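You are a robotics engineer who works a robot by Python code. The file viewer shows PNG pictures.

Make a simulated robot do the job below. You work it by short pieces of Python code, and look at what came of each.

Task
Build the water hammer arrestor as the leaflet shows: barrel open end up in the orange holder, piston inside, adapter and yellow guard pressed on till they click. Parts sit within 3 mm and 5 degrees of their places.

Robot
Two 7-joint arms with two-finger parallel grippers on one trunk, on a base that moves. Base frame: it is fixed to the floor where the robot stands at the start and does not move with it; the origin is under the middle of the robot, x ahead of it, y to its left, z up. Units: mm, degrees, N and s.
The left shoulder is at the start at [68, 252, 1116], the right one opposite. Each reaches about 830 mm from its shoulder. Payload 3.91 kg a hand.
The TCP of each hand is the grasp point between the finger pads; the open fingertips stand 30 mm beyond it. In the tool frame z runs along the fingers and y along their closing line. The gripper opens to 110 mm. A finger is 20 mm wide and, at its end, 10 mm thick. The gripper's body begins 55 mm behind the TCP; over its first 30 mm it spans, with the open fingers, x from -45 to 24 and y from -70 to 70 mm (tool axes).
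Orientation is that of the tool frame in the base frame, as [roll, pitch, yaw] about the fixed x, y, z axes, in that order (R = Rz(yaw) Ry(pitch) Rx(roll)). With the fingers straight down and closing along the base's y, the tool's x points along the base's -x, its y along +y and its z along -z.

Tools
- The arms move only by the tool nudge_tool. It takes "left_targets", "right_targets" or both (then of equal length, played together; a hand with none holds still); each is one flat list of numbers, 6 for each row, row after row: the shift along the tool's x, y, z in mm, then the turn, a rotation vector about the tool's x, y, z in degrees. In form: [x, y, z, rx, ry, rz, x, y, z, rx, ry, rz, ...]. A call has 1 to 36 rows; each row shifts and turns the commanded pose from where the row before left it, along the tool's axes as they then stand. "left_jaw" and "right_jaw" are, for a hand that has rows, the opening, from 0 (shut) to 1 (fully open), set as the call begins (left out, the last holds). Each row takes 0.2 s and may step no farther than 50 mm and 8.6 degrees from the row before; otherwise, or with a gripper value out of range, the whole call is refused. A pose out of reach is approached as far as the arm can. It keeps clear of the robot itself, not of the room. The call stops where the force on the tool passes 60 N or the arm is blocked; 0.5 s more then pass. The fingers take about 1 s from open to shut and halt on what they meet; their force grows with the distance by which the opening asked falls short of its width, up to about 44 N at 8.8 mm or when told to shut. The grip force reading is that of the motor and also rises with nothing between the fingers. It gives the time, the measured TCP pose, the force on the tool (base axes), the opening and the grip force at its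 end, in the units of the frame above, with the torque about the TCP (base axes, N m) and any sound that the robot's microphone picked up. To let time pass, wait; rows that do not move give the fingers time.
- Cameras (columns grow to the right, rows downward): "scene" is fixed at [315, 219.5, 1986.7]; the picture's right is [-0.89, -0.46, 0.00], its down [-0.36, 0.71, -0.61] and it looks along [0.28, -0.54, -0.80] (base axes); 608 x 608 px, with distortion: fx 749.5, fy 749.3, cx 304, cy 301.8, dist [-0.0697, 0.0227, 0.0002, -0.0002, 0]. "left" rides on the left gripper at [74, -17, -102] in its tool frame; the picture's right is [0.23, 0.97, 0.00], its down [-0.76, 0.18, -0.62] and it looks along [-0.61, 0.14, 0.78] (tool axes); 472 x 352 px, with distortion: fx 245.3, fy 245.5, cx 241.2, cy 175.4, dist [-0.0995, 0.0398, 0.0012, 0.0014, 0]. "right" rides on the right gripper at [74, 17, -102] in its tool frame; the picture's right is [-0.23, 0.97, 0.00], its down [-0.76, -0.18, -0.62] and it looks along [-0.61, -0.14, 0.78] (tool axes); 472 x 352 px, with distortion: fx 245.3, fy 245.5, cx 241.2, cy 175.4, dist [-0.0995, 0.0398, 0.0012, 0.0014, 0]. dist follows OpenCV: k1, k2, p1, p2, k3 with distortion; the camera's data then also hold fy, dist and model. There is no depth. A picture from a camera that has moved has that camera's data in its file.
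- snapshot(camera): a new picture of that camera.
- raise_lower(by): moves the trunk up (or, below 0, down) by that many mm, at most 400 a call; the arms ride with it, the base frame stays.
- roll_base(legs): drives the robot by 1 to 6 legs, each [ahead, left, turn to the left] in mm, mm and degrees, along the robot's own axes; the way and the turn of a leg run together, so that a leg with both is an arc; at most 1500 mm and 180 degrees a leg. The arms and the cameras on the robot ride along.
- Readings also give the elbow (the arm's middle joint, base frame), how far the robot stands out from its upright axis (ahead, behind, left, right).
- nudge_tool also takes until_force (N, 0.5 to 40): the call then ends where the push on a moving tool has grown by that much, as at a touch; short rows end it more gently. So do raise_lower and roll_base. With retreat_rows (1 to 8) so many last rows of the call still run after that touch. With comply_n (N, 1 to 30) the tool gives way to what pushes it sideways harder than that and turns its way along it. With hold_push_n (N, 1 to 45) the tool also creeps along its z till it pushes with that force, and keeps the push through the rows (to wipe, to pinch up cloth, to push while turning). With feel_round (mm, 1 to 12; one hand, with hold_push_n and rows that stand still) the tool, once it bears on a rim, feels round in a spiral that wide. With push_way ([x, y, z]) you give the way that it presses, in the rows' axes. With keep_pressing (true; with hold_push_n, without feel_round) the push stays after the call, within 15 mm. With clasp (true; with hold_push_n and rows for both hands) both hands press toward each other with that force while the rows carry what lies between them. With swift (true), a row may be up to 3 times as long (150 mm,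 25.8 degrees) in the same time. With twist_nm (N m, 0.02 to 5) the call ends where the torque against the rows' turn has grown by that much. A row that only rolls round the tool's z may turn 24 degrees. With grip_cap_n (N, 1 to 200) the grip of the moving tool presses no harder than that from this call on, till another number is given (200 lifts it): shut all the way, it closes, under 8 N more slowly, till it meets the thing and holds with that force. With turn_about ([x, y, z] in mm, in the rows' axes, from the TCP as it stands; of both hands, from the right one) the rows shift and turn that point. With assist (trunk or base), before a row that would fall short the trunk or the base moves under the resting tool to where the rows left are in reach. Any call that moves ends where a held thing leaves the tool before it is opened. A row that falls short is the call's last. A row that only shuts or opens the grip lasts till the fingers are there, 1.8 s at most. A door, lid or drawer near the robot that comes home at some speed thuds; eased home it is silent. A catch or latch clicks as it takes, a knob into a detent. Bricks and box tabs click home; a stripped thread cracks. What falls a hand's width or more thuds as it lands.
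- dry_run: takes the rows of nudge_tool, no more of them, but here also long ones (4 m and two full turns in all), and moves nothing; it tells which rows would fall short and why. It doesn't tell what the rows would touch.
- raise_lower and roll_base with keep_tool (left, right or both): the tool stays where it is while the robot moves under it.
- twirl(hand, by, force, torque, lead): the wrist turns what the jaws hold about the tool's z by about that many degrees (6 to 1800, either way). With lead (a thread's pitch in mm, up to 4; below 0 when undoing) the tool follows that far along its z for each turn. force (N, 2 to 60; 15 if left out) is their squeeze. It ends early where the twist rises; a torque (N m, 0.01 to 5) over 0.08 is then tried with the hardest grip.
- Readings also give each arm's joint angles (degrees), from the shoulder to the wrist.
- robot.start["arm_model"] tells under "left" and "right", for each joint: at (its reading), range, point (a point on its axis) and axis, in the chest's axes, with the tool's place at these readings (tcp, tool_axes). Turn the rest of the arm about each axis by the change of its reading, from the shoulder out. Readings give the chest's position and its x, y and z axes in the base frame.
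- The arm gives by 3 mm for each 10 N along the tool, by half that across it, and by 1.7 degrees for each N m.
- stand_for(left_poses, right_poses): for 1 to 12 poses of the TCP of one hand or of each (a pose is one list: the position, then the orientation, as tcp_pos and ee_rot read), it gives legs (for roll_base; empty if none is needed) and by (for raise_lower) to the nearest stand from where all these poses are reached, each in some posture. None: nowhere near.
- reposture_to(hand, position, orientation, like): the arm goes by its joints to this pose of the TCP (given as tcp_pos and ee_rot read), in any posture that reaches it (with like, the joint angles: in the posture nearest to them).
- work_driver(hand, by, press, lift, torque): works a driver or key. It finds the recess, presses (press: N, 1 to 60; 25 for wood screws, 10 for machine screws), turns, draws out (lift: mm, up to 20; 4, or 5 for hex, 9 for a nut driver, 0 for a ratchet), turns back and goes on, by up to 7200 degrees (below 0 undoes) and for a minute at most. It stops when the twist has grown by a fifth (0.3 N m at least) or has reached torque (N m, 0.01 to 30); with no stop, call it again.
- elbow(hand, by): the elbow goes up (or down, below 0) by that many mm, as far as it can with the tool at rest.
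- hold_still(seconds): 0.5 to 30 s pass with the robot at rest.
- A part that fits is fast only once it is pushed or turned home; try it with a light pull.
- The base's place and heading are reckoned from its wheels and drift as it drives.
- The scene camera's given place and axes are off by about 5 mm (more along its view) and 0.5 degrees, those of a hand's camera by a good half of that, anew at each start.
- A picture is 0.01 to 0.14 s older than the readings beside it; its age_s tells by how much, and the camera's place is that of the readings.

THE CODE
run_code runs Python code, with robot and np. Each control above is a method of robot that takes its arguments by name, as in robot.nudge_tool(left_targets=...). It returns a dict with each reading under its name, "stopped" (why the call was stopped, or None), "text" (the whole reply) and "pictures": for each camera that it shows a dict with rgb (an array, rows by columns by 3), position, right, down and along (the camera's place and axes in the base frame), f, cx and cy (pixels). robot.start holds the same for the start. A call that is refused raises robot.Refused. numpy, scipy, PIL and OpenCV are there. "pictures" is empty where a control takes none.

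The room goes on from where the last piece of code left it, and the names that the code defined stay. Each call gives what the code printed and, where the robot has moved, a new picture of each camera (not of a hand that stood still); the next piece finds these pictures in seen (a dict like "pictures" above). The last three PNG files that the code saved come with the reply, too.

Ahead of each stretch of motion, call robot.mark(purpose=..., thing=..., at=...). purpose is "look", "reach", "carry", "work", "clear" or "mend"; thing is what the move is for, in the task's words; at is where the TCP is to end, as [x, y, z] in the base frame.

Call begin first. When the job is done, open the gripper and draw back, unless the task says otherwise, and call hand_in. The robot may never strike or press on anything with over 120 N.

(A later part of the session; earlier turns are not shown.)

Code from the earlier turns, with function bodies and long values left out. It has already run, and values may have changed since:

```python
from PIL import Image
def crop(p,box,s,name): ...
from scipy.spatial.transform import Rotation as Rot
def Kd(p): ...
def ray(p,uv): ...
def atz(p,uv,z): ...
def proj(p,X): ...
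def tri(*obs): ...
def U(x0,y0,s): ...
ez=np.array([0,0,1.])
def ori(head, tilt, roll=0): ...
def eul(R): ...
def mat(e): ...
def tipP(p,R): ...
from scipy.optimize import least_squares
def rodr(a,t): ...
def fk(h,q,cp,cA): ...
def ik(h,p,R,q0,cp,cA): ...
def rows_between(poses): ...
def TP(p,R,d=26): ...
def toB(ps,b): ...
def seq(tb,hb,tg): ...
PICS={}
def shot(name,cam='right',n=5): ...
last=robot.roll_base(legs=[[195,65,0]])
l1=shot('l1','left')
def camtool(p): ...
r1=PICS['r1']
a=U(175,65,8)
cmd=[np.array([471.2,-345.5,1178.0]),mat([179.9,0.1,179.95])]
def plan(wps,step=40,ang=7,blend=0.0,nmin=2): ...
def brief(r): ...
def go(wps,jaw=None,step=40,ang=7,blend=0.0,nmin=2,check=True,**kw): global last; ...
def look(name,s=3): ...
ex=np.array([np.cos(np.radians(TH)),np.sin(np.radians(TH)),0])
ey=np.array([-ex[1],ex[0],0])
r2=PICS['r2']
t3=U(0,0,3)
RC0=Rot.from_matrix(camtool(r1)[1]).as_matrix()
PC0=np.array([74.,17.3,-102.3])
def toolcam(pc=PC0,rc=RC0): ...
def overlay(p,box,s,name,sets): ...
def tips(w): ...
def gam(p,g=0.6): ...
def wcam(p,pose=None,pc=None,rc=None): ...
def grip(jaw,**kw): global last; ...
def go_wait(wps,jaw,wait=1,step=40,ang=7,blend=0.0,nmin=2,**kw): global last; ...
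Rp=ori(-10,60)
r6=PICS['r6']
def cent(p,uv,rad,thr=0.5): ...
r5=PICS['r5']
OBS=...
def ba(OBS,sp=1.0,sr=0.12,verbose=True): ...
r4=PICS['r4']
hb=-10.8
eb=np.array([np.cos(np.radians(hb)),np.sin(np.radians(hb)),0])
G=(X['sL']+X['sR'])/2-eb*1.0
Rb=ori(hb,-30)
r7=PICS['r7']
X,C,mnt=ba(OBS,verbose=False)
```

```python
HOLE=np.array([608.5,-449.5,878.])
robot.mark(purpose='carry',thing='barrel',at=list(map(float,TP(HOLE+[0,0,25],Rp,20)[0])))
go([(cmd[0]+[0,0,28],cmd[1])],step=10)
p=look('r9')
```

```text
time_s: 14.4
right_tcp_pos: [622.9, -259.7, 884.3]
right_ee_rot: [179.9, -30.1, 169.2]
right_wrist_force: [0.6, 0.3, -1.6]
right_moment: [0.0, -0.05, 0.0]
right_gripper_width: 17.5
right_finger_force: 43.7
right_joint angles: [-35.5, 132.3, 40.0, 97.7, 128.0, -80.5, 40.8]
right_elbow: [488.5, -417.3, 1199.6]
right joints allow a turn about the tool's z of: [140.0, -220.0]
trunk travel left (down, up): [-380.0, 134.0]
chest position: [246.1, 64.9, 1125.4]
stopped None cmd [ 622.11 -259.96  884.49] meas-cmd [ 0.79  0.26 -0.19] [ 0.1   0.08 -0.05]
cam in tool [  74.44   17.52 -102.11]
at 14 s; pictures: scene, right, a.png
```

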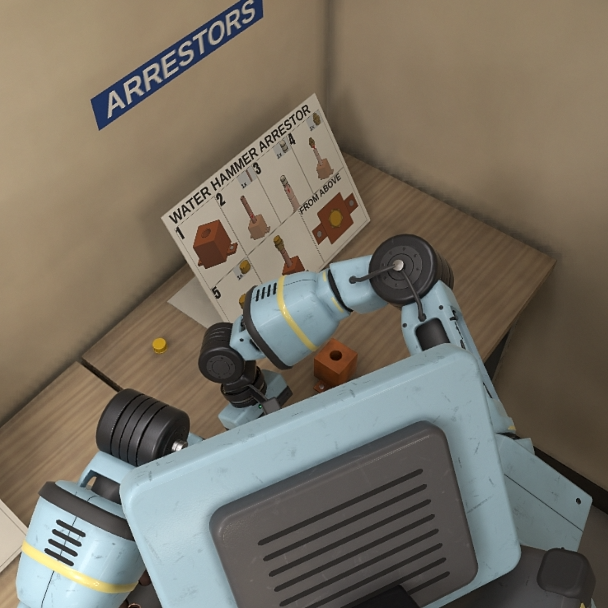

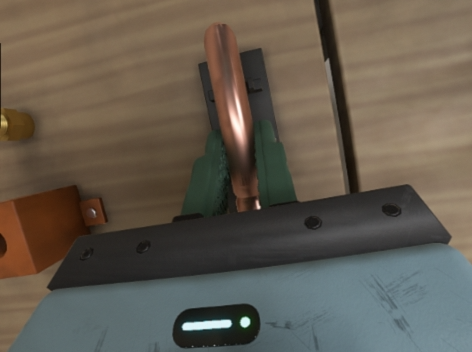

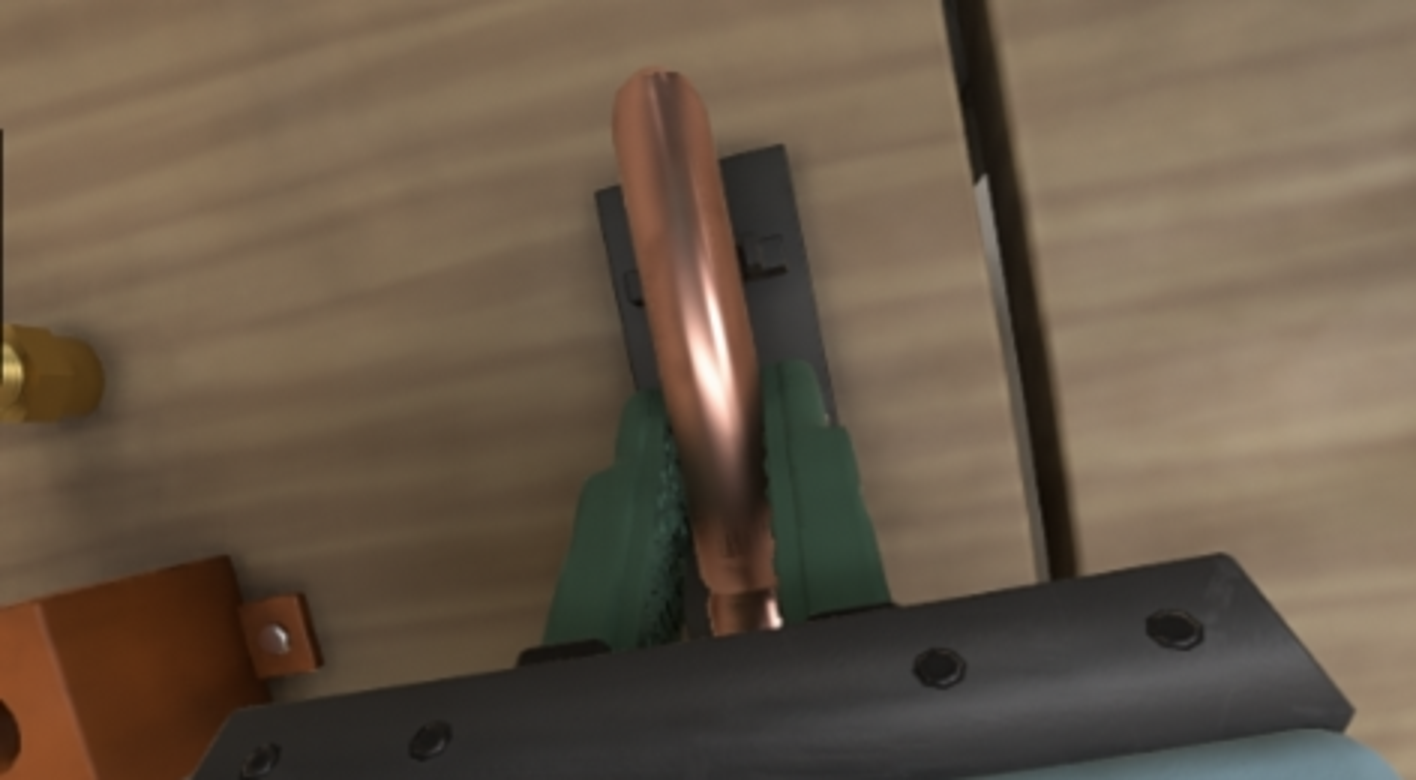

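```python
r9=PICS['r9']
def tiles(items,name,w=50,h=60,s=9,g=.55):
    im=np.hstack([np.array(Image.fromarray(gam(p,g)['rgb']).crop((x,y,x+w,y+h)).resize((w*s,h*s),Image.BICUBIC)) for p,x,y in items]);Image.fromarray(im).save(name)
tiles([(r1,328,98),(r2,268,108),(r6,225,116)],'a.png',w=52)
tiles([(r1,116,138),(r2,166,127),(r6,205,116)],'b.png',w=52)
```

```text
at 14 s; pictures: a.png, b.png
```

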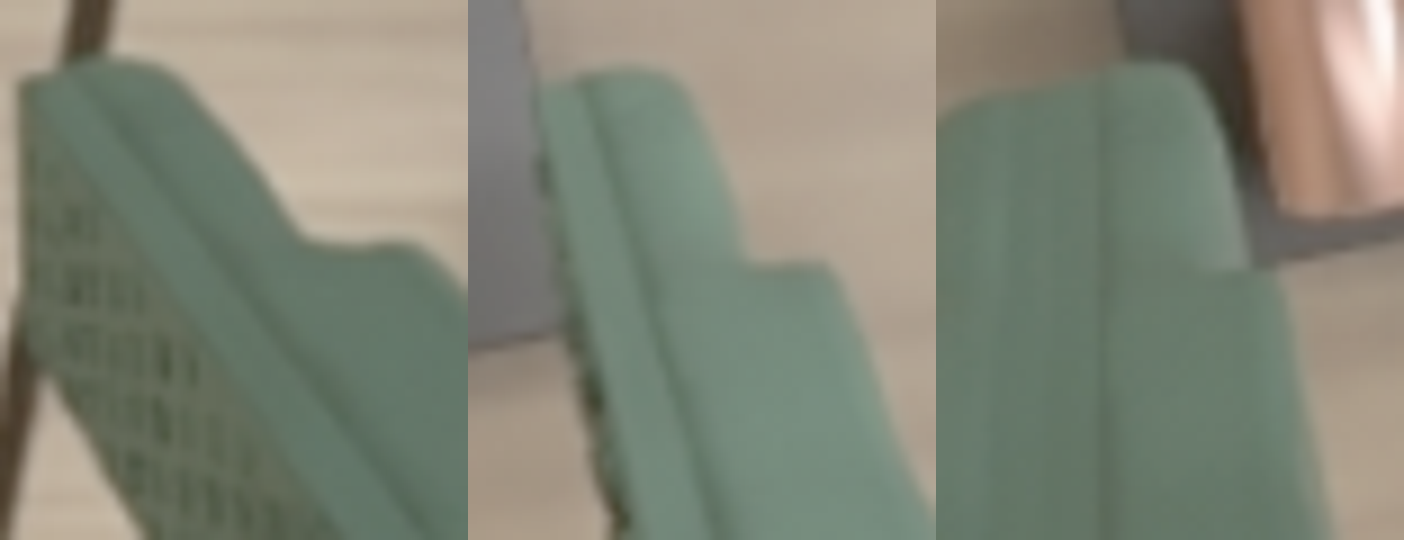

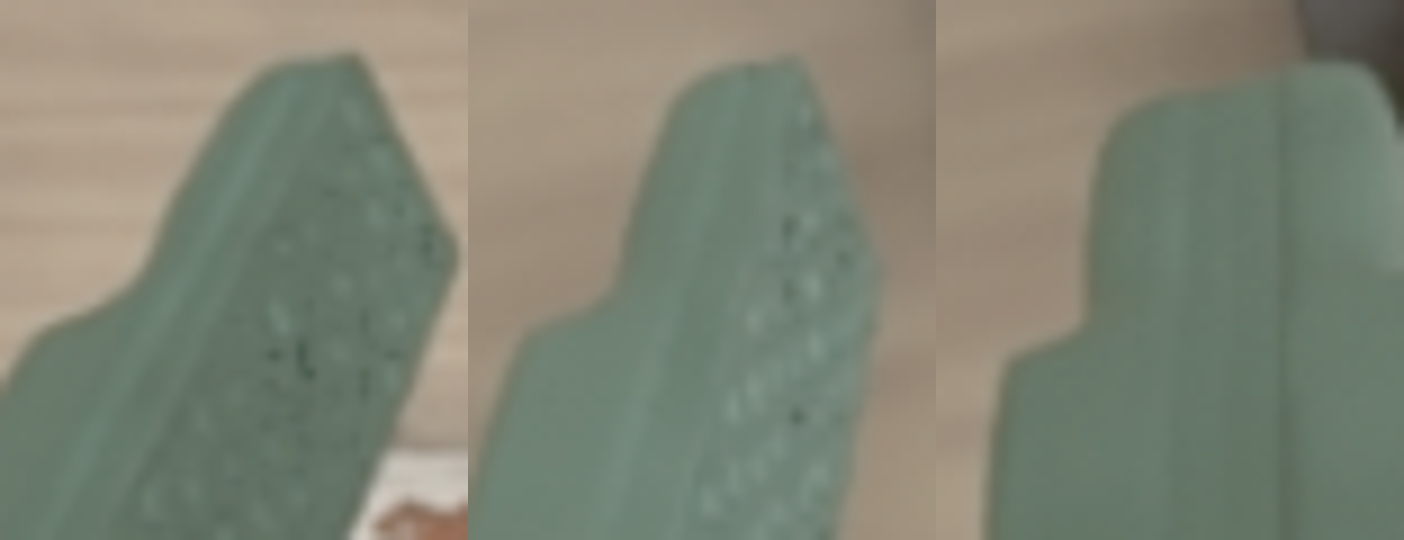

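```python
def vc(side,w,pc=PC0,rc=RC0): return toolcam(pc-np.array([0,side*w/2,0]),rc)
FO={'Rc':[(1,110,U(328,98,9)(19,78)),(1,44.1,U(268,108,9)(73,86)),(1,28.2,U(195,80,9)(606,362)),(1,17.7,U(195,80,9)(528,378))],
'Rs':[(1,110,U(328,98,9)(66,70)),(1,44.1,U(268,108,9)(115,77)),(1,0,U(225,116,9)(167,72)),(1,28.2,U(195,80,9)(657,352)),(1,17.7,U(195,80,9)(578,366))],
'Lc':[(-1,110,U(116,138,9)(358,52)),(-1,44.1,U(166,127,9)(332,52)),(-1,28.2,U(195,80,9)(190,455))],
'Lb':[(-1,110,U(116,138,9)(461,255)),(-1,44.1,U(166,127,9)(418,280))]}
for k,o in FO.items(): print(k,tri(*[(vc(sd,w),uv) for sd,w,uv in o]))
print('both',tri(*[(vc(sd,w),uv) for sd,w,uv in FO['Rc']+FO['Lc']]))
```

```text
Rc (array([ 6.94,  0.48, 34.82]), [0.1, 0.4, 0.1, 0.2])
Rs (array([ 7.29,  3.5 , 34.17]), [0.3, 0.2, 0.6, 0.4, 0.3])
Lc (array([ 7.36, -0.79, 33.64]), [0.1, 0.4, 0.3])
Lb (array([-11.88,  -0.95,  33.84]), [0.3, 0.3])
both (array([ 8.37,  0.13, 31.77]), [0.6, 0.6, 0.3, 0.3, 0.2, 0.7, 0.3])
at 14 s; pictures: none, as the robot has not moved
```

```python
def posemeas(p):
    Rc=np.array([p['right'],p['down'],p['along']]);R2=Rot.from_matrix(Rc.T@RC0)
    R=Rot.concatenate([R2,Rot.from_matrix(p['R'])]).mean().as_matrix()
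    return (p['tcp']+p['position']-R@PC0)/2,R
def ba2(OBS,sp=0.7,sr=0.08,verbose=True,extra=None):
    O={k:{c:uv for c,uv in o.items() if c[0]=='r'} for k,o in OBS.items()};O={k:o for k,o in O.items() if len(o)>1}
    cams=sorted({c for o in O.values() for c in o});pts=list(O)
    X0=[tri(*[(PICS[c],uv) for c,uv in O[k].items()])[0] for k in pts];PM={c:posemeas(PICS[c]) for c in cams}
    n0=8+6*len(cams)
    def mk(x):
        pc=PC0+x[:3];rc=Rot.from_rotvec(x[3:6],degrees=True).as_matrix()@RC0
        return pc,rc,{c:(PM[c][0]+x[8+6*i:11+6*i],Rot.from_rotvec(x[11+6*i:14+6*i],degrees=True).as_matrix()@PM[c][1]) for i,c in enumerate(cams)}
    def f(x):
        pc,rc,P=mk(x);X=x[n0:].reshape(-1,3);res=[x[:3]/4,x[3:6]/0.35,[(x[6]-10)/.5,x[7]/1]]
        for k,sx in(('Rc',1),('Lc',1),('Lb',-1)):
            for sd,w,uv in FO[k]: res.append((proj(toolcam(pc,rc),[sx*x[6],sd*(w/2+x[7]),30])-uv)/0.3)
        for i,c in enumerate(cams):
            res+=[x[8+6*i:11+6*i]/sp,x[11+6*i:14+6*i]/sr]
            idx=[j for j,kk in enumerate(pts) if c in O[kk]]
            res.append(((proj(wcam(PICS[c],P[c],pc,rc),X[idx])-np.array([O[pts[j]][c] for j in idx]))/0.3).ravel())
        if extra: res.append(extra(dict(zip(pts,X))))
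        return np.concatenate(res)
    x0=np.r_[np.zeros(n0),np.ravel(X0)];x0[6]=10
    sol=least_squares(f,x0,loss='soft_l1');x=sol.x;X=dict(zip(pts,x[n0:].reshape(-1,3)));pc,rc,P=mk(x)
    print('mount',x[:8],'cost',round(sol.cost,1))
    if verbose:
        for i,c in enumerate(cams): print(c,x[8+6*i:14+6*i],(P[c][0]-PICS[c]['cmd'][0]) if 'cmd' in PICS[c] else '')
        for k in pts: print(k,X[k],[round(float(np.linalg.norm(proj(wcam(PICS[c],P[c],pc,rc),X[k])-uv)),1) for c,uv in O[k].items()])
    return X,P,pc,rc
def flat(X):
    z=np.array([X[k][2] for k in('hNL','hFL','hNR','hFR','hole')])
    return np.r_[(z-z.mean())/.2,(X['hNL']-X['hNLb'])[:2]/.3,(X['hFL']-X['hFLb'])[:2]/.3,(X['hNLb'][2]-X['hFLb'][2])/.3,(X['sL'][2]-X['sR'][2])/.1]
OBS['pNL']['r9']=t3(594,192);OBS['pNR']['r9']=t3(784,143);OBS['hs']['r9']=t3(273,637);OBS['hNLb']['r9']=t3(230,555);OBS['hNL']['r9']=t3(38,603)
X,P,PC,RC=ba2(OBS,extra=flat)
```

```text
mount [ 2.3   0.28 -4.57 -0.11  0.   -0.04  9.65  0.75] cost 27.6
r1 [ 0.   -0.43 -0.   -0.03 -0.01 -0.  ] 
r2 [ 0.4  -0.23 -0.06 -0.    0.01 -0.  ] [-1.84  0.78  0.08]
r3 [-0.18  0.43  0.51  0.01 -0.   -0.03] [-1.82 -1.31  0.23]
r5 [-0.33  0.17 -0.01 -0.   -0.    0.  ] [-1.6  -0.56  0.85]
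r6 [-0.33  0.37 -0.14  0.03  0.    0.  ] [-0.45  0.16 -0.28]
r7 [ 0.19 -0.23  0.32 -0.01  0.   -0.  ] [ 1.02 -0.08 -1.91]
r9 [ 0.26 -0.05 -0.69  0.    0.    0.02] [ 0.88  0.32 -0.84]
sL [ 610.12 -277.49  826.55] [0.1, 0.1, 0.1, 0.0, 0.1]
sR [ 617.07 -240.02  826.54] [0.3, 0.1, 0.2, 0.1, 0.1]
pL [ 676.93 -296.02  823.36] [0.1, 0.1, 0.1]
pR [ 685.99 -247.39  824.49] [0.1, 0.1]
hs [ 614.91 -410.3   827.25] [0.6, 0.1, 0.1, 0.3, 0.5, 0.1, 0.2]
hNL [ 586.42 -418.18  878.53] [0.3, 0.6, 0.0, 0.3]
hFL [ 639.82 -428.59  878.57] [0.3, 0.2, 0.5]
hNR [ 576.21 -471.09  878.65] [0.4, 0.1]
hFR [ 630.17 -481.58  878.52] [0.6, 0.2]
hole [ 607.73 -450.97  878.64] [0.4, 0.2]
hNLb [ 586.33 -418.26  820.54] [0.1, 0.1, 0.2, 0.0, 0.4, 0.1, 0.4]
hFLb [ 640.1  -428.69  820.5 ] [0.3, 0.4, 0.3, 0.6]
blockR [ 640.   -244.07  834.87] [0.1, 0.1]
bend [ 667.14 -268.62  844.43] [0.1, 0.4]
adtop [ 515.74 -445.59  854.78] [0.1, 0.1]
pNL [ 540.28 -270.4   822.58] [0.1, 0.1, 0.1]
pNR [ 549.04 -221.37  821.3 ] [0.0, 0.1, 0.1]
at 14 s; pictures: none, as the robot has not moved
```

```python
ZT=820.5;HOLE=np.array([608.1,-450.1,878.6])
tc=toolcam(PC,RC);bd=np.array([.866,0,.5]);b0=np.array([0,0,15.8]);bn=np.array([-.5,0,.866])
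def circ(c,ax,r,n=36):
    ax=np.array(ax,float);ax/=np.linalg.norm(ax);u=np.cross(ax,[0,1,0.01]);u/=np.linalg.norm(u);v=np.cross(ax,u);t=np.linspace(0,2*np.pi,n,endpoint=False)
    return np.array(c)+r*(np.outer(np.cos(t),u)+np.outer(np.sin(t),v))
overlay(gam(r9),(180,10,300,215),5,'b.png',[proj(tc,circ(b0+bd*s_,bd,9)) for s_ in (-29,20,40,60)]+[proj(tc,circ(b0+bd*68,bd,4))])
Rp=ori(-10,60)
wps=[TP([612,-320,945],ori(-10.5,2),15.8),TP(HOLE+[0,0,68+14]-np.array([.8,0,-1]),Rp,15.8)]
print([round((pp+RR@(b0+68*bd))[2]) for pp,RR in plan(wps,blend=1,step=30,ang=6)])
go(wps,blend=1,step=30,ang=6)
p=look('r10')
```

```text
[873, 879, 885, 892, 899, 903, 904, 901, 898, 895, 893, 891, 890, 891, 891, 893, 894]
time_s: 18.2
right_tcp_pos: [596.0, -448.1, 968.0]
right_ee_rot: [-179.8, 59.9, 170.2]
right_wrist_force: [0.6, 0.1, -0.8]
right_moment: [-0.04, -0.02, -0.03]
right_gripper_width: 17.5
right_finger_force: 44.1
right_joint angles: [-4.9, 45.1, 49.6, 136.7, 48.1, -62.5, 19.2]
right_elbow: [158.9, -440.0, 921.7]
right joints allow a turn about the tool's z of: [220.0, -230.0]
trunk travel left (down, up): [-380.0, 134.0]
chest position: [245.5, 64.8, 1124.7]
stopped None cmd [ 593.82 -447.72  969.5 ] meas-cmd [ 2.18 -0.38 -1.5 ] [-0.08  0.12  0.03]
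cam in tool [  74.64   16.47 -102.9 ]
at 18 s; pictures: scene, right, b.png, a.png
```

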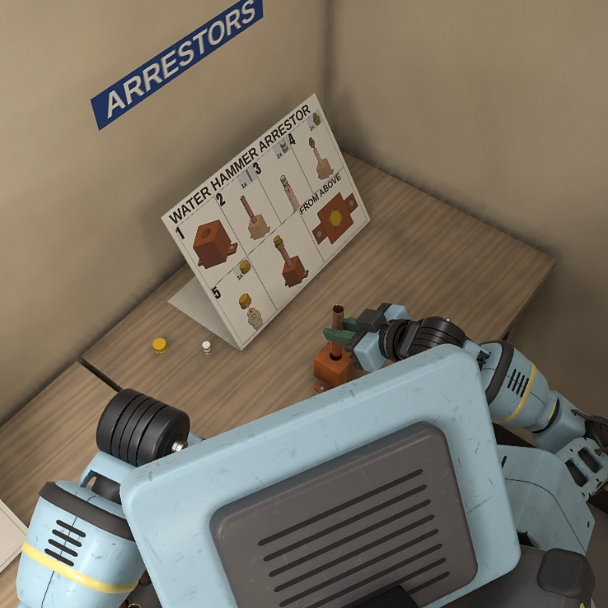

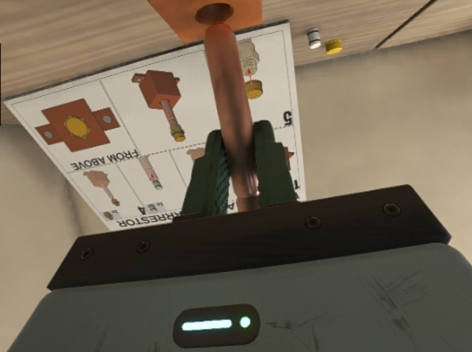

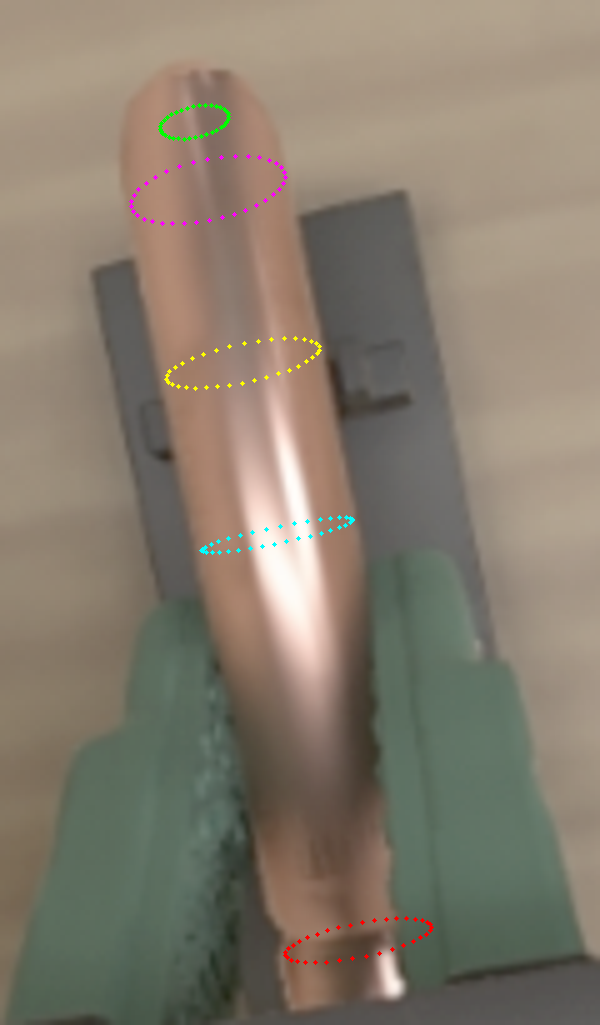

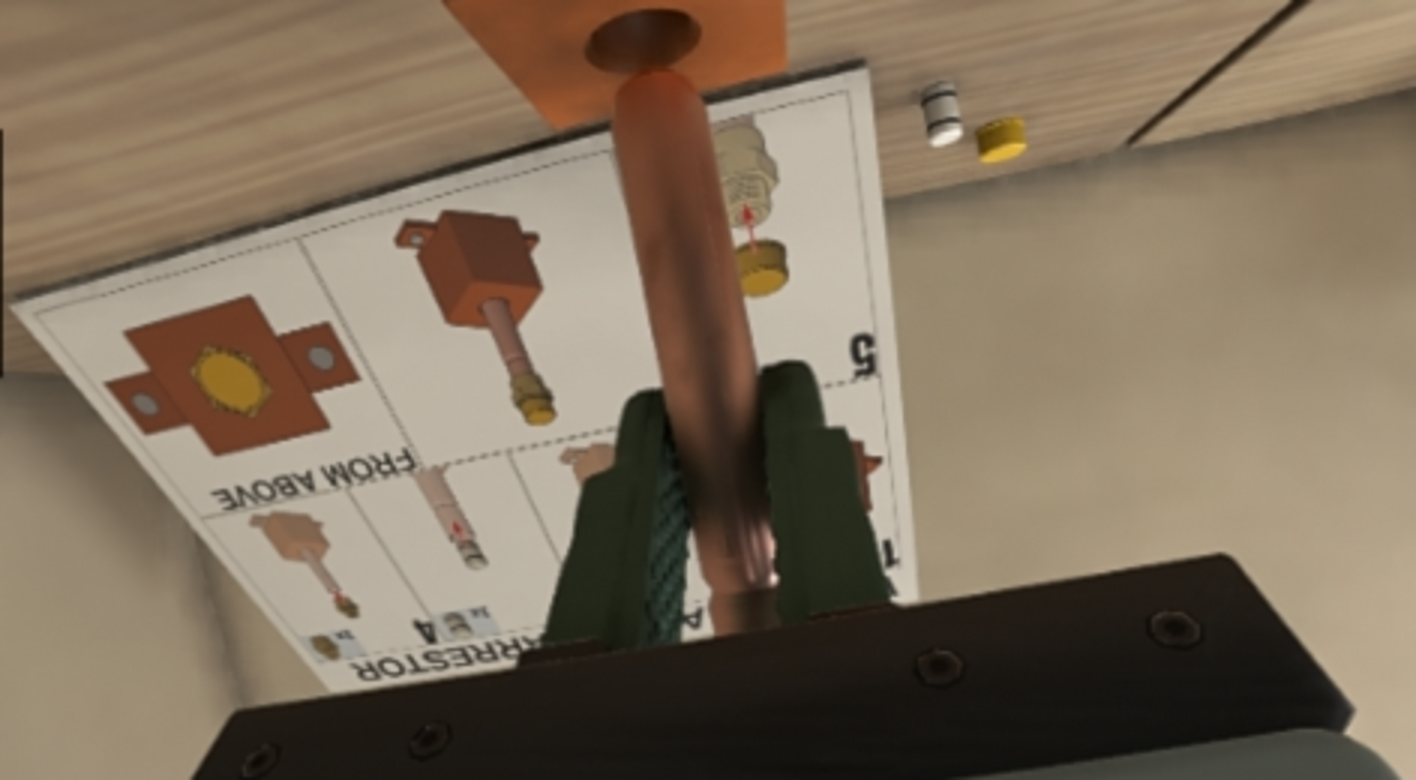

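```python
r10=PICS['r10']
OBS['hole']['r10']=t3(643,41);OBS['hFL']['r10']=t3(787,72);OBS['hFR']['r10']=t3(556,131)
OBS['pistop']={'r1':t3(777,614),'r10':t3(945,137)}
X,P,PC,RC=ba2(OBS,extra=flat,verbose=False);tc=toolcam(PC,RC)
print({k:X[k] for k in('hole','hNL','hFL','hNR','hFR','pistop')},P['r10'][0]-cmd[0])
pp,RR=P['r10'];w=wcam(r10,P['r10'],PC,RC)
ax=RR@bd;g=pp+RR@b0;hit=g+ax*(HOLE[2]-g[2])/ax[2];print(g,ax,hit)
overlay(gam(r10),(170,0,290,100),9,'a.png',[proj(w,circ(hit,ez,9)),proj(w,circ(HOLE,ez,10.5)),proj(tc,circ(b0+bd*66,bd,9)),proj(tc,circ(b0+bd*30,bd,9)),proj(tc,circ(b0+bd*75,bd,3))])
s2=shot('s2','scene');crop(s2,(305,295,375,400),9,'b.png')
im=Image.fromarray(r10['rgb']).crop((0,10,360,240)).rotate(180).resize((1440,920),Image.BICUBIC);im.save('c.png')
```

```text
mount [ 2.74  0.36 -5.14 -0.08 -0.01 -0.08  9.71  0.91] cost 31.0
{'hole': array([ 607.61, -450.36,  879.43]), 'hNL': array([ 586.32, -418.09,  879.33]), 'hFL': array([ 639.77, -428.65,  879.45]), 'hNR': array([ 576.05, -470.93,  879.45]), 'hFR': array([ 629.91, -481.89,  879.3 ]), 'pistop': array([ 839.27, -386.98,  842.25])} [ 1.54 -0.27 -2.37]
[ 608.82 -450.35  959.2 ] [-0. -0. -1.] [ 608.64 -450.46  878.6 ]
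at 18 s; pictures: a.png, b.png, c.png
```

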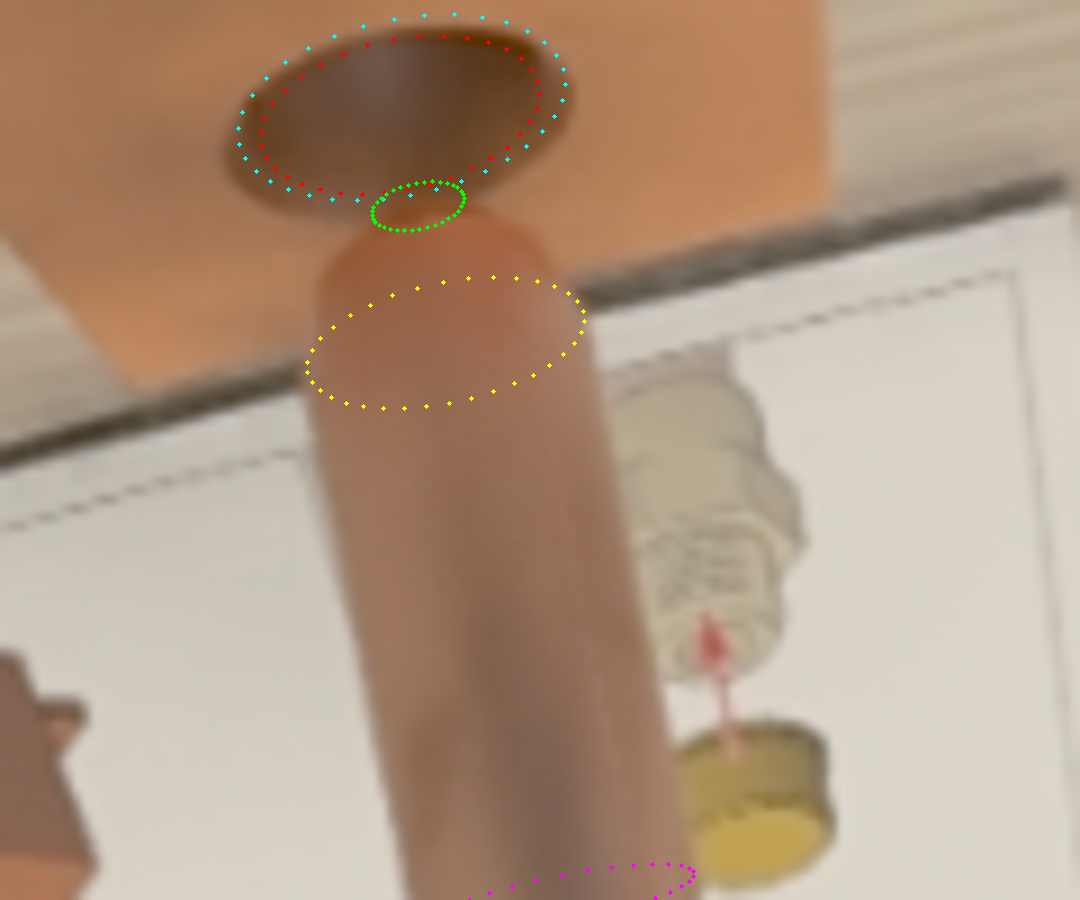

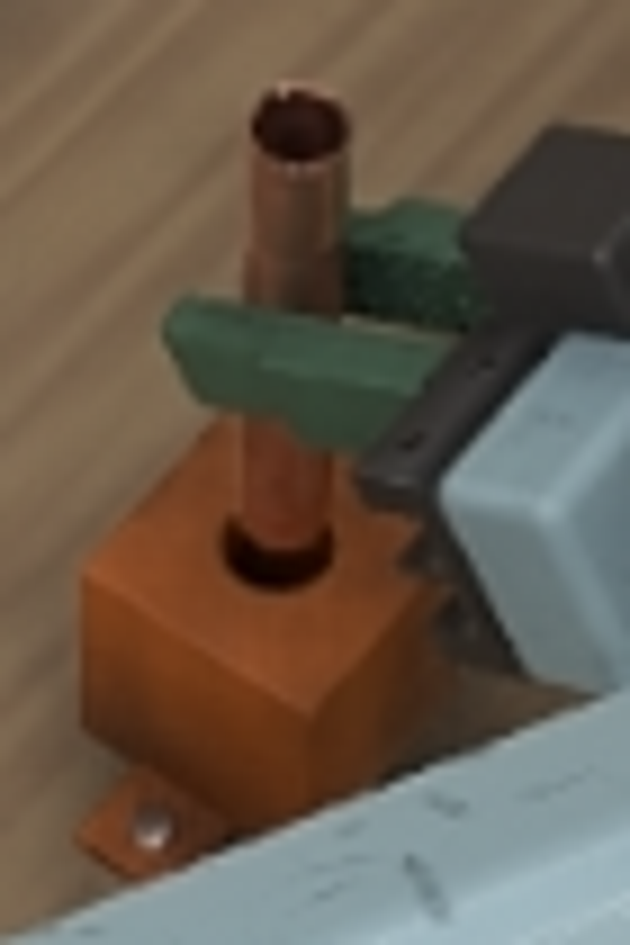

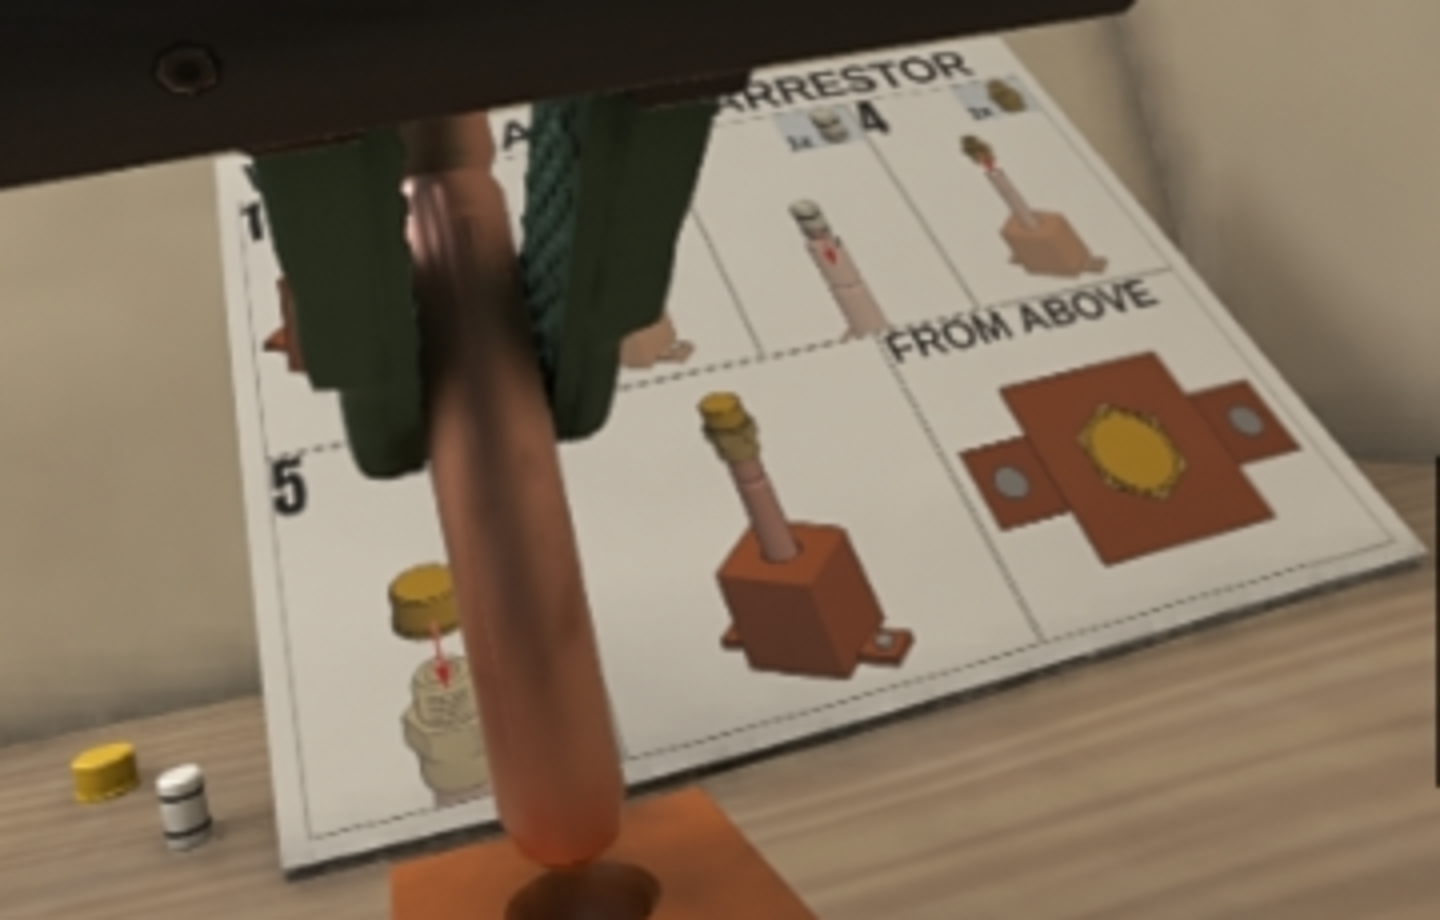

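```python
def resync(p=None):
    cmd[0]=np.array(last['right_tcp_pos']);cmd[1]=mat(last['right_ee_rot'])
c_before=cmd[0].copy()
go([(cmd[0]+[-.5,.2,-6],cmd[1]),(cmd[0]+[-.5,.2,-60],cmd[1])],step=5,until_force=6)
p=look('r11')
```

```text
time_s: 21.5
right_tcp_pos: [596.3, -448.6, 912.0]
right_ee_rot: [-179.8, 60.1, 170.2]
right_wrist_force: [2.3, -2.0, 1.5]
right_moment: [-0.09, -0.03, -0.03]
right_gripper_width: 17.5
right_finger_force: 44.4
right_joint angles: [-6.2, 39.5, 42.7, 133.9, 41.9, -54.7, 15.8]
right_elbow: [143.6, -411.9, 901.8]
right joints allow a turn about the tool's z of: [340.0, -250.0]
trunk travel left (down, up): [-380.0, 135.0]
chest position: [245.5, 64.7, 1124.7]
stopped in row 14 (right hand): the force on the tool changed by as much as was asked; the commanded pose now lies on the row's line, as far along as the tool got
stopped stopped in row 14 (right hand): the force on the tool changed by as much as was asked; the commanded pose now lies on the row's line, as far along as the tool got cmd [ 593.32 -447.52  909.5 ] meas-cmd [ 2.98 -1.08  2.5 ] [-0.12 -0.08  0.03]
cam in tool [  73.29   16.7  -104.84]
at 22 s; pictures: scene, right, a.png
```

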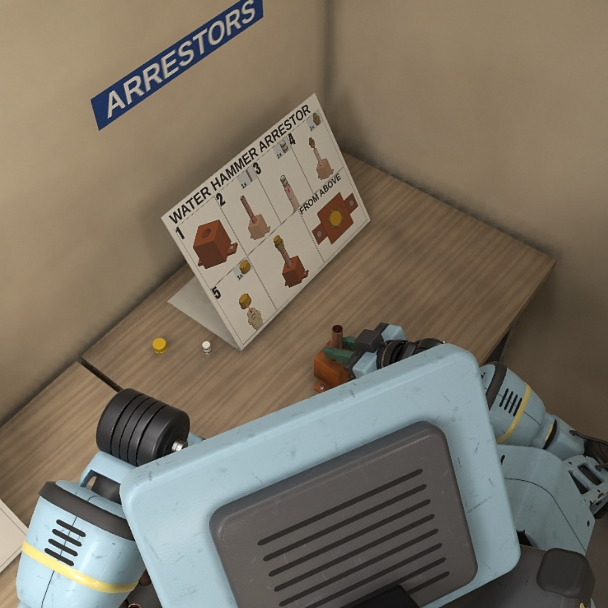

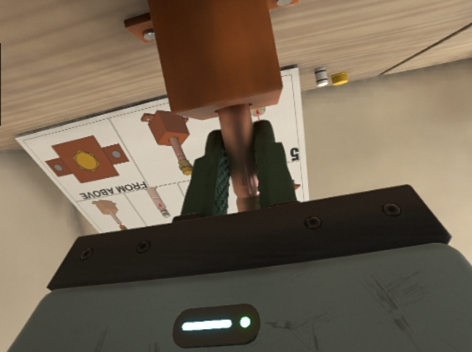

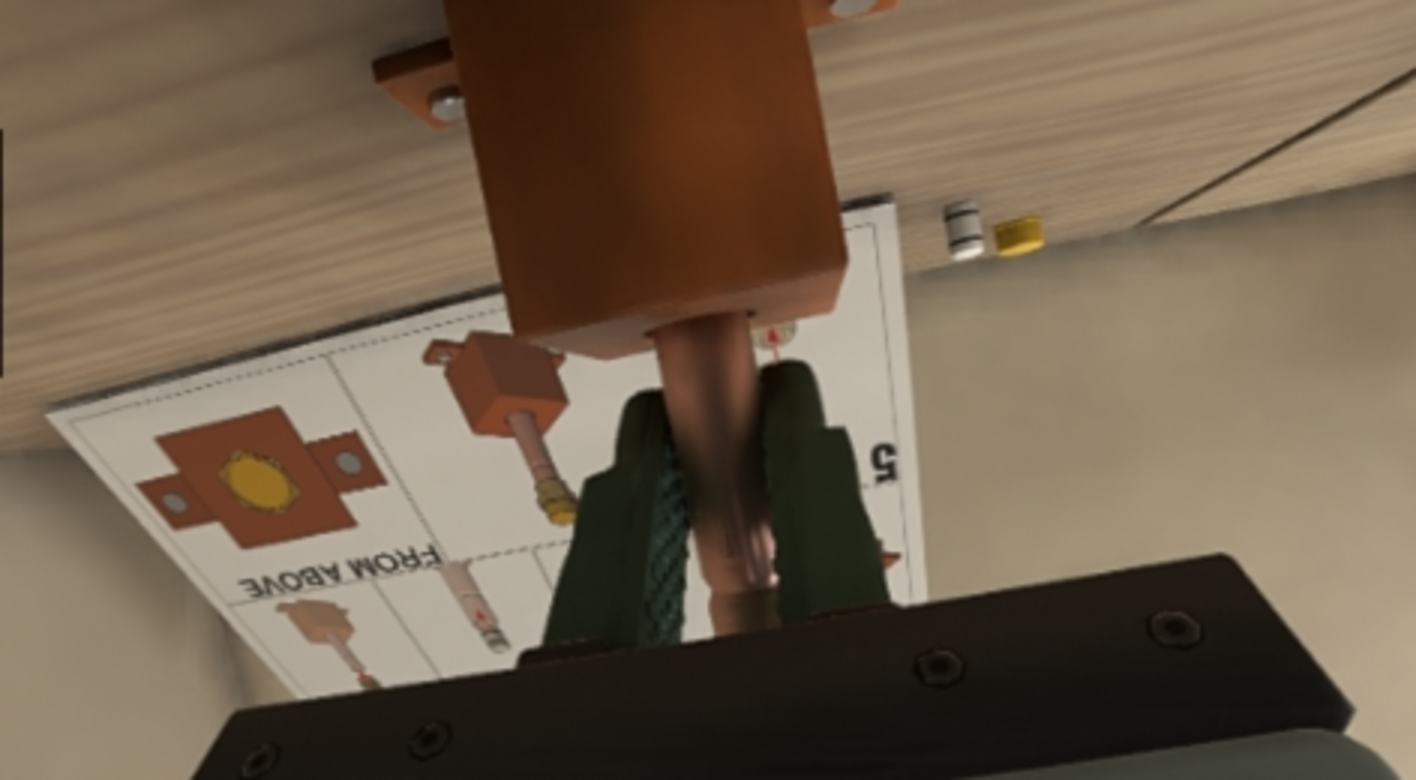

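```python
r11=PICS['r11']
OBS['hNL']['r11']=t3(848,260);OBS['hFL']['r11']=t3(834,311);OBS['hNR']['r11']=t3(515,337);OBS['hFR']['r11']=t3(603,360)
OBS['leafL']={'r1':t3(731,559),'r10':t3(866,68),'r11':t3(893,203)}
OBS['leafR']={'r1':t3(251,574),'r10':t3(12,304),'r11':t3(46,414)}
OBS['pistop']['r11']=t3(967,254)
X,P,PC,RC=ba2(OBS,extra=flat,verbose=False);tc=toolcam(PC,RC)
print({k:X[k] for k in('hole','hNL','hFL','hNR','hFR','hNLb','pistop','leafL','leafR')},P['r11'][0],P['r10'][0])
def W(n): return wcam(PICS[n],P[n],PC,RC)
tiles([(r10,300,22),(r11,306,58)],'a.png',w=48,h=36,s=14,g=.8)
tiles([(r1,248,190),(l1,15,115),(l1,45,150)],'b.png',w=24,h=24,s=18,g=.8)
```

```text
mount [ 2.51  0.67 -5.18 -0.13  0.1   0.02  9.71  0.91] cost 39.0
{'hole': array([ 607.97, -450.84,  879.2 ]), 'hNL': array([ 586.43, -418.74,  878.97]), 'hFL': array([ 640.1 , -428.93,  879.27]), 'hNR': array([ 576.16, -472.1 ,  879.17]), 'hFR': array([ 630.33, -482.69,  879.08]), 'hNLb': array([ 586.35, -418.77,  821.05]), 'pistop': array([ 838.77, -387.7 ,  842.41]), 'leafL': array([ 784.74, -415.48,  824.25]), 'leafR': array([ 708.92, -828.25,  823.49])} [ 595.42 -448.37  913.01] [ 594.5  -447.98  967.54]
at 22 s; pictures: a.png, b.png
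```

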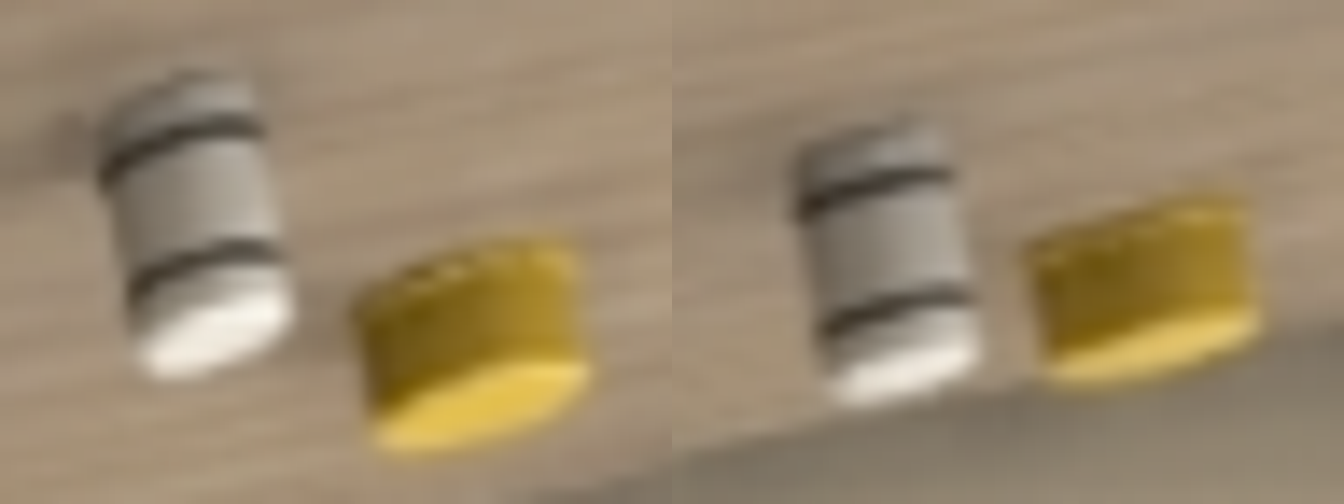

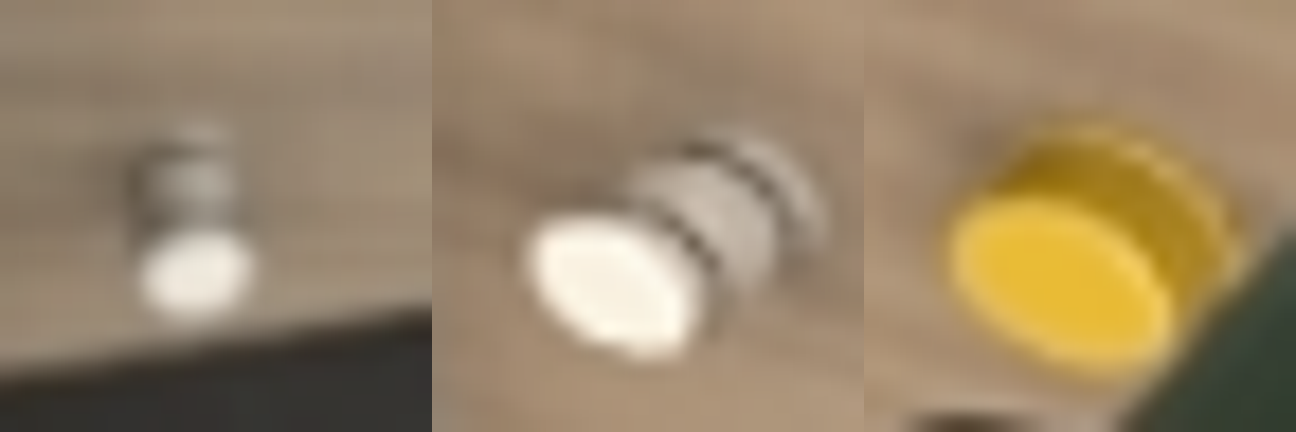

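```python
u10=U(300,22,14);u11=U(306,58,14)
OBS['pistop']={'r1':U(248,190,18)(197,273),'r10':u10(216,332),'r11':u11(905-672,372)}
print(tri(*[(W(c),uv) for c,uv in OBS['pistop'].items()]))
print('l1 piston',atz(l1,U(15,115,18)(612-432,285),843),'guard',atz(l1,U(45,150,18)(1060-864,283),835))
print(tri((W('r10'),u10(482,405)),(W('r11'),u11(1155-672,350))))
pis=np.array([838.8,-387.7,821.]);gua=np.array([921.5,-354,821.])
for n,box,f in(('r10',(300,22,348,58),'a.png'),('r11',(306,58,354,94),'b.png')):
    overlay(PICS[n],box,18,f,[proj(W(n),circ(pis+[0,0,h],ez,7)) for h in(0,22)]+[proj(W(n),circ(gua+[0,0,h],ez,12)) for h in(0,13)])
BT=np.array([608.2,-450.7,959.5])
LC=np.array([784.7,-415.5,821.])
def handpts(w=30):
    pts=[[x,y,z] for x in(-45,-10,24) for y in(-70,-35,0,35,70) for z in(-55,-85,-120)]
    pts+=[[x,y*(w/2+t),z] for x in(-10,10) for y in(-1,1) for z,t in((30,10),(10,15),(-20,16),(-55,18))]
    pts+=[list(PC+[dx,dy,dz]) for dx in(-10,30) for dy in(-25,25) for dz in(-35,15)]
    return np.array(pts,float)
def clear(ps,w=30,top=959.5):
    for pp,RR in ps:
        Q=pp+handpts(w)@RR.T
        db=np.hypot(np.maximum(np.linalg.norm(Q[:,:2]-BT[:2],axis=1)-9,0),np.maximum(Q[:,2]-top,0))
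        L=(Q-LC)@np.array([ex,ey,ez]).T;dn=-L[:,0]*.862+L[:,2]*.507
        dl=np.where((dn<0)&(L[:,1]<0),np.maximum(dn,L[:,1]),np.hypot(np.maximum(dn,0),np.maximum(L[:,1],0)))
        print(np.round(pp),'barrel',round(db.min()),'leaflet',round(dl.min()),'table',round(Q[:,2].min()-821))
cmd[0]=np.array([595.4,-448.2,912.6]);cmd[1]=mat([-179.85,60.05,170.15])
Rpi=ori(-22,27)
g=cmd[0]+cmd[1][:,2]*16
wps=[TP(g+[-8,2,90],ori(-10,52),16),TP([700,-405,985],ori(-17,36),16),TP(pis+[0,0,17],Rpi,26+40)]
clear(plan(wps,blend=.5))
```

```text
(array([ 840.86, -387.14,  842.03]), [0.1, 0.1, 0.2])
l1 piston [ 836.54 -382.72  843.  ] guard [ 918.34 -349.02  835.  ]
(array([ 924.39, -353.84,  833.12]), [0.0, 0.0])
[ 594. -448.  929.] barrel 16 leaflet 181 table 65
[ 592. -447.  960.] barrel 16 leaflet 198 table 103
[ 594. -445.  993.] barrel 14 leaflet 213 table 144
[ 619. -434. 1002.] barrel 20 leaflet 198 table 153
[ 653. -419. 1000.] barrel 38 leaflet 169 table 150
[ 687. -405.  994.] barrel 64 leaflet 140 table 143
[ 717. -397.  976.] barrel 57 leaflet 108 table 124
[ 746. -390.  952.] barrel 65 leaflet 75 table 100
[ 775. -384.  927.] barrel 83 leaflet 40 table 75
[ 799. -379.  907.] barrel 100 leaflet 14 table 55
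[ 811. -376.  897.] barrel 109 leaflet 14 table 45
at 22 s; pictures: a.png, b.png
```

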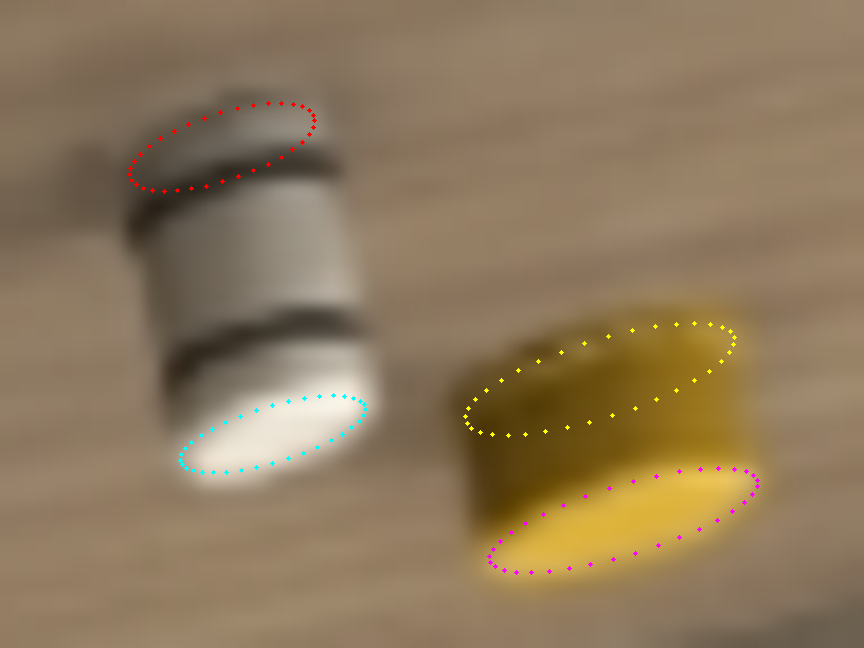

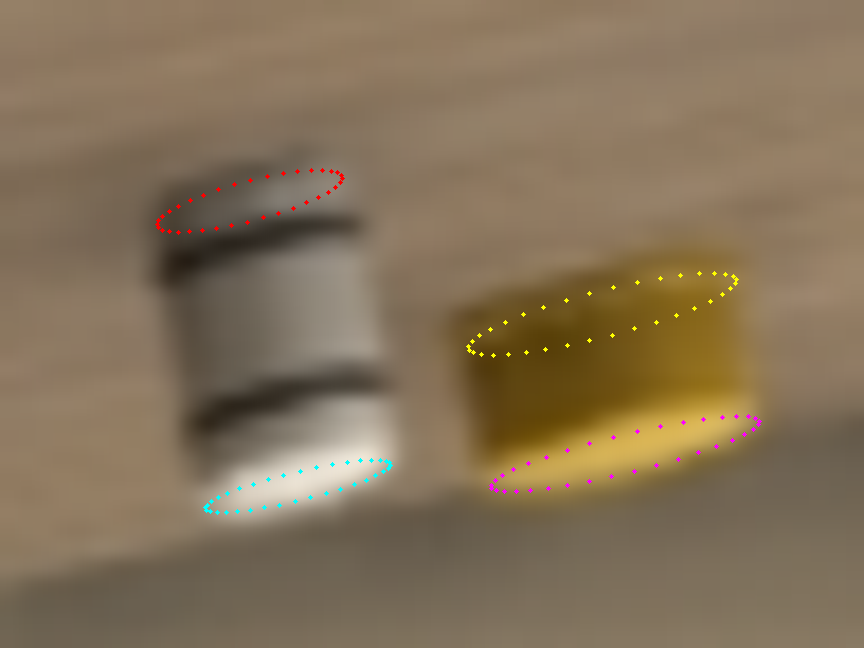

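```python
ZT=820.8;pis=np.array([839.3,-387.4,ZT])
Rpi=ori(-27,30)
wps=[TP(g+[-14,3,95],ori(-10,54),16),TP([700,-405,990],ori(-18,38),16),TP(pis+[0,0,13.5],Rpi,30+34)]
clear(plan(wps,blend=.5,step=36)[-3:]+[TP(pis+[0,0,13.5],Rpi,30)])
robot.mark(purpose='clear',thing='barrel',at=list(map(float,wps[0][0])))
grip(32)
robot.mark(purpose='reach',thing='piston',at=list(map(float,TP(pis+[0,0,13.5],Rpi,30)[0])))
go(wps,blend=.5,step=36)
p=look('r12');s3=shot('s3','scene');crop(s3,(305,295,375,400),9,'b.png')
```

```text
[ 781. -380.  918.] barrel 83 leaflet 33 table 66
[ 801. -375.  899.] barrel 97 leaflet 14 table 47
[ 811. -373.  890.] barrel 105 leaflet 16 table 38
[ 826. -381.  860.] barrel 113 leaflet 9 table 8
time_s: 22.1
right_tcp_pos: [593.5, -445.5, 912.8]
right_ee_rot: [179.6, 59.9, 169.6]
right_wrist_force: [0.4, 0.9, 0.0]
right_mean force: [0.95, -1.01, 0.74]
right_moment: [0.03, -0.01, -0.01]
right_gripper_width: 31.5
right_finger_force: 0.0
right_joint angles: [-6.2, 39.4, 42.8, 134.2, 42.1, -55.1, 16.1]
right_elbow: [140.6, -412.2, 900.9]
right joints allow a turn about the tool's z of: [340.0, -250.0]
trunk travel left (down, up): [-380.0, 135.0]
chest position: [245.4, 64.9, 1124.7]
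time_s: 25.3
right_tcp_pos: [810.5, -373.4, 892.7]
right_ee_rot: [179.7, 29.7, 152.7]
right_wrist_force: [-0.1, -0.9, 0.2]
right_moment: [0.02, 0.02, -0.01]
right_gripper_width: 31.5
right_finger_force: 0.1
right_joint angles: [-32.4, 129.9, 35.6, 91.9, 76.2, -46.5, 75.6]
right_elbow: [473.7, -430.4, 1200.8]
right joints allow a turn about the tool's z of: [100.0, -250.0]
trunk travel left (down, up): [-380.0, 135.0]
chest position: [246.1, 66.1, 1124.6]
stopped None cmd [ 810.79 -372.87  889.73] meas-cmd [-0.29 -0.53  2.97] [ 0.37  0.15 -0.15]
cam in tool [  75.05   16.94 -101.66]
at 25 s; pictures: scene, right, a.png, b.png
```

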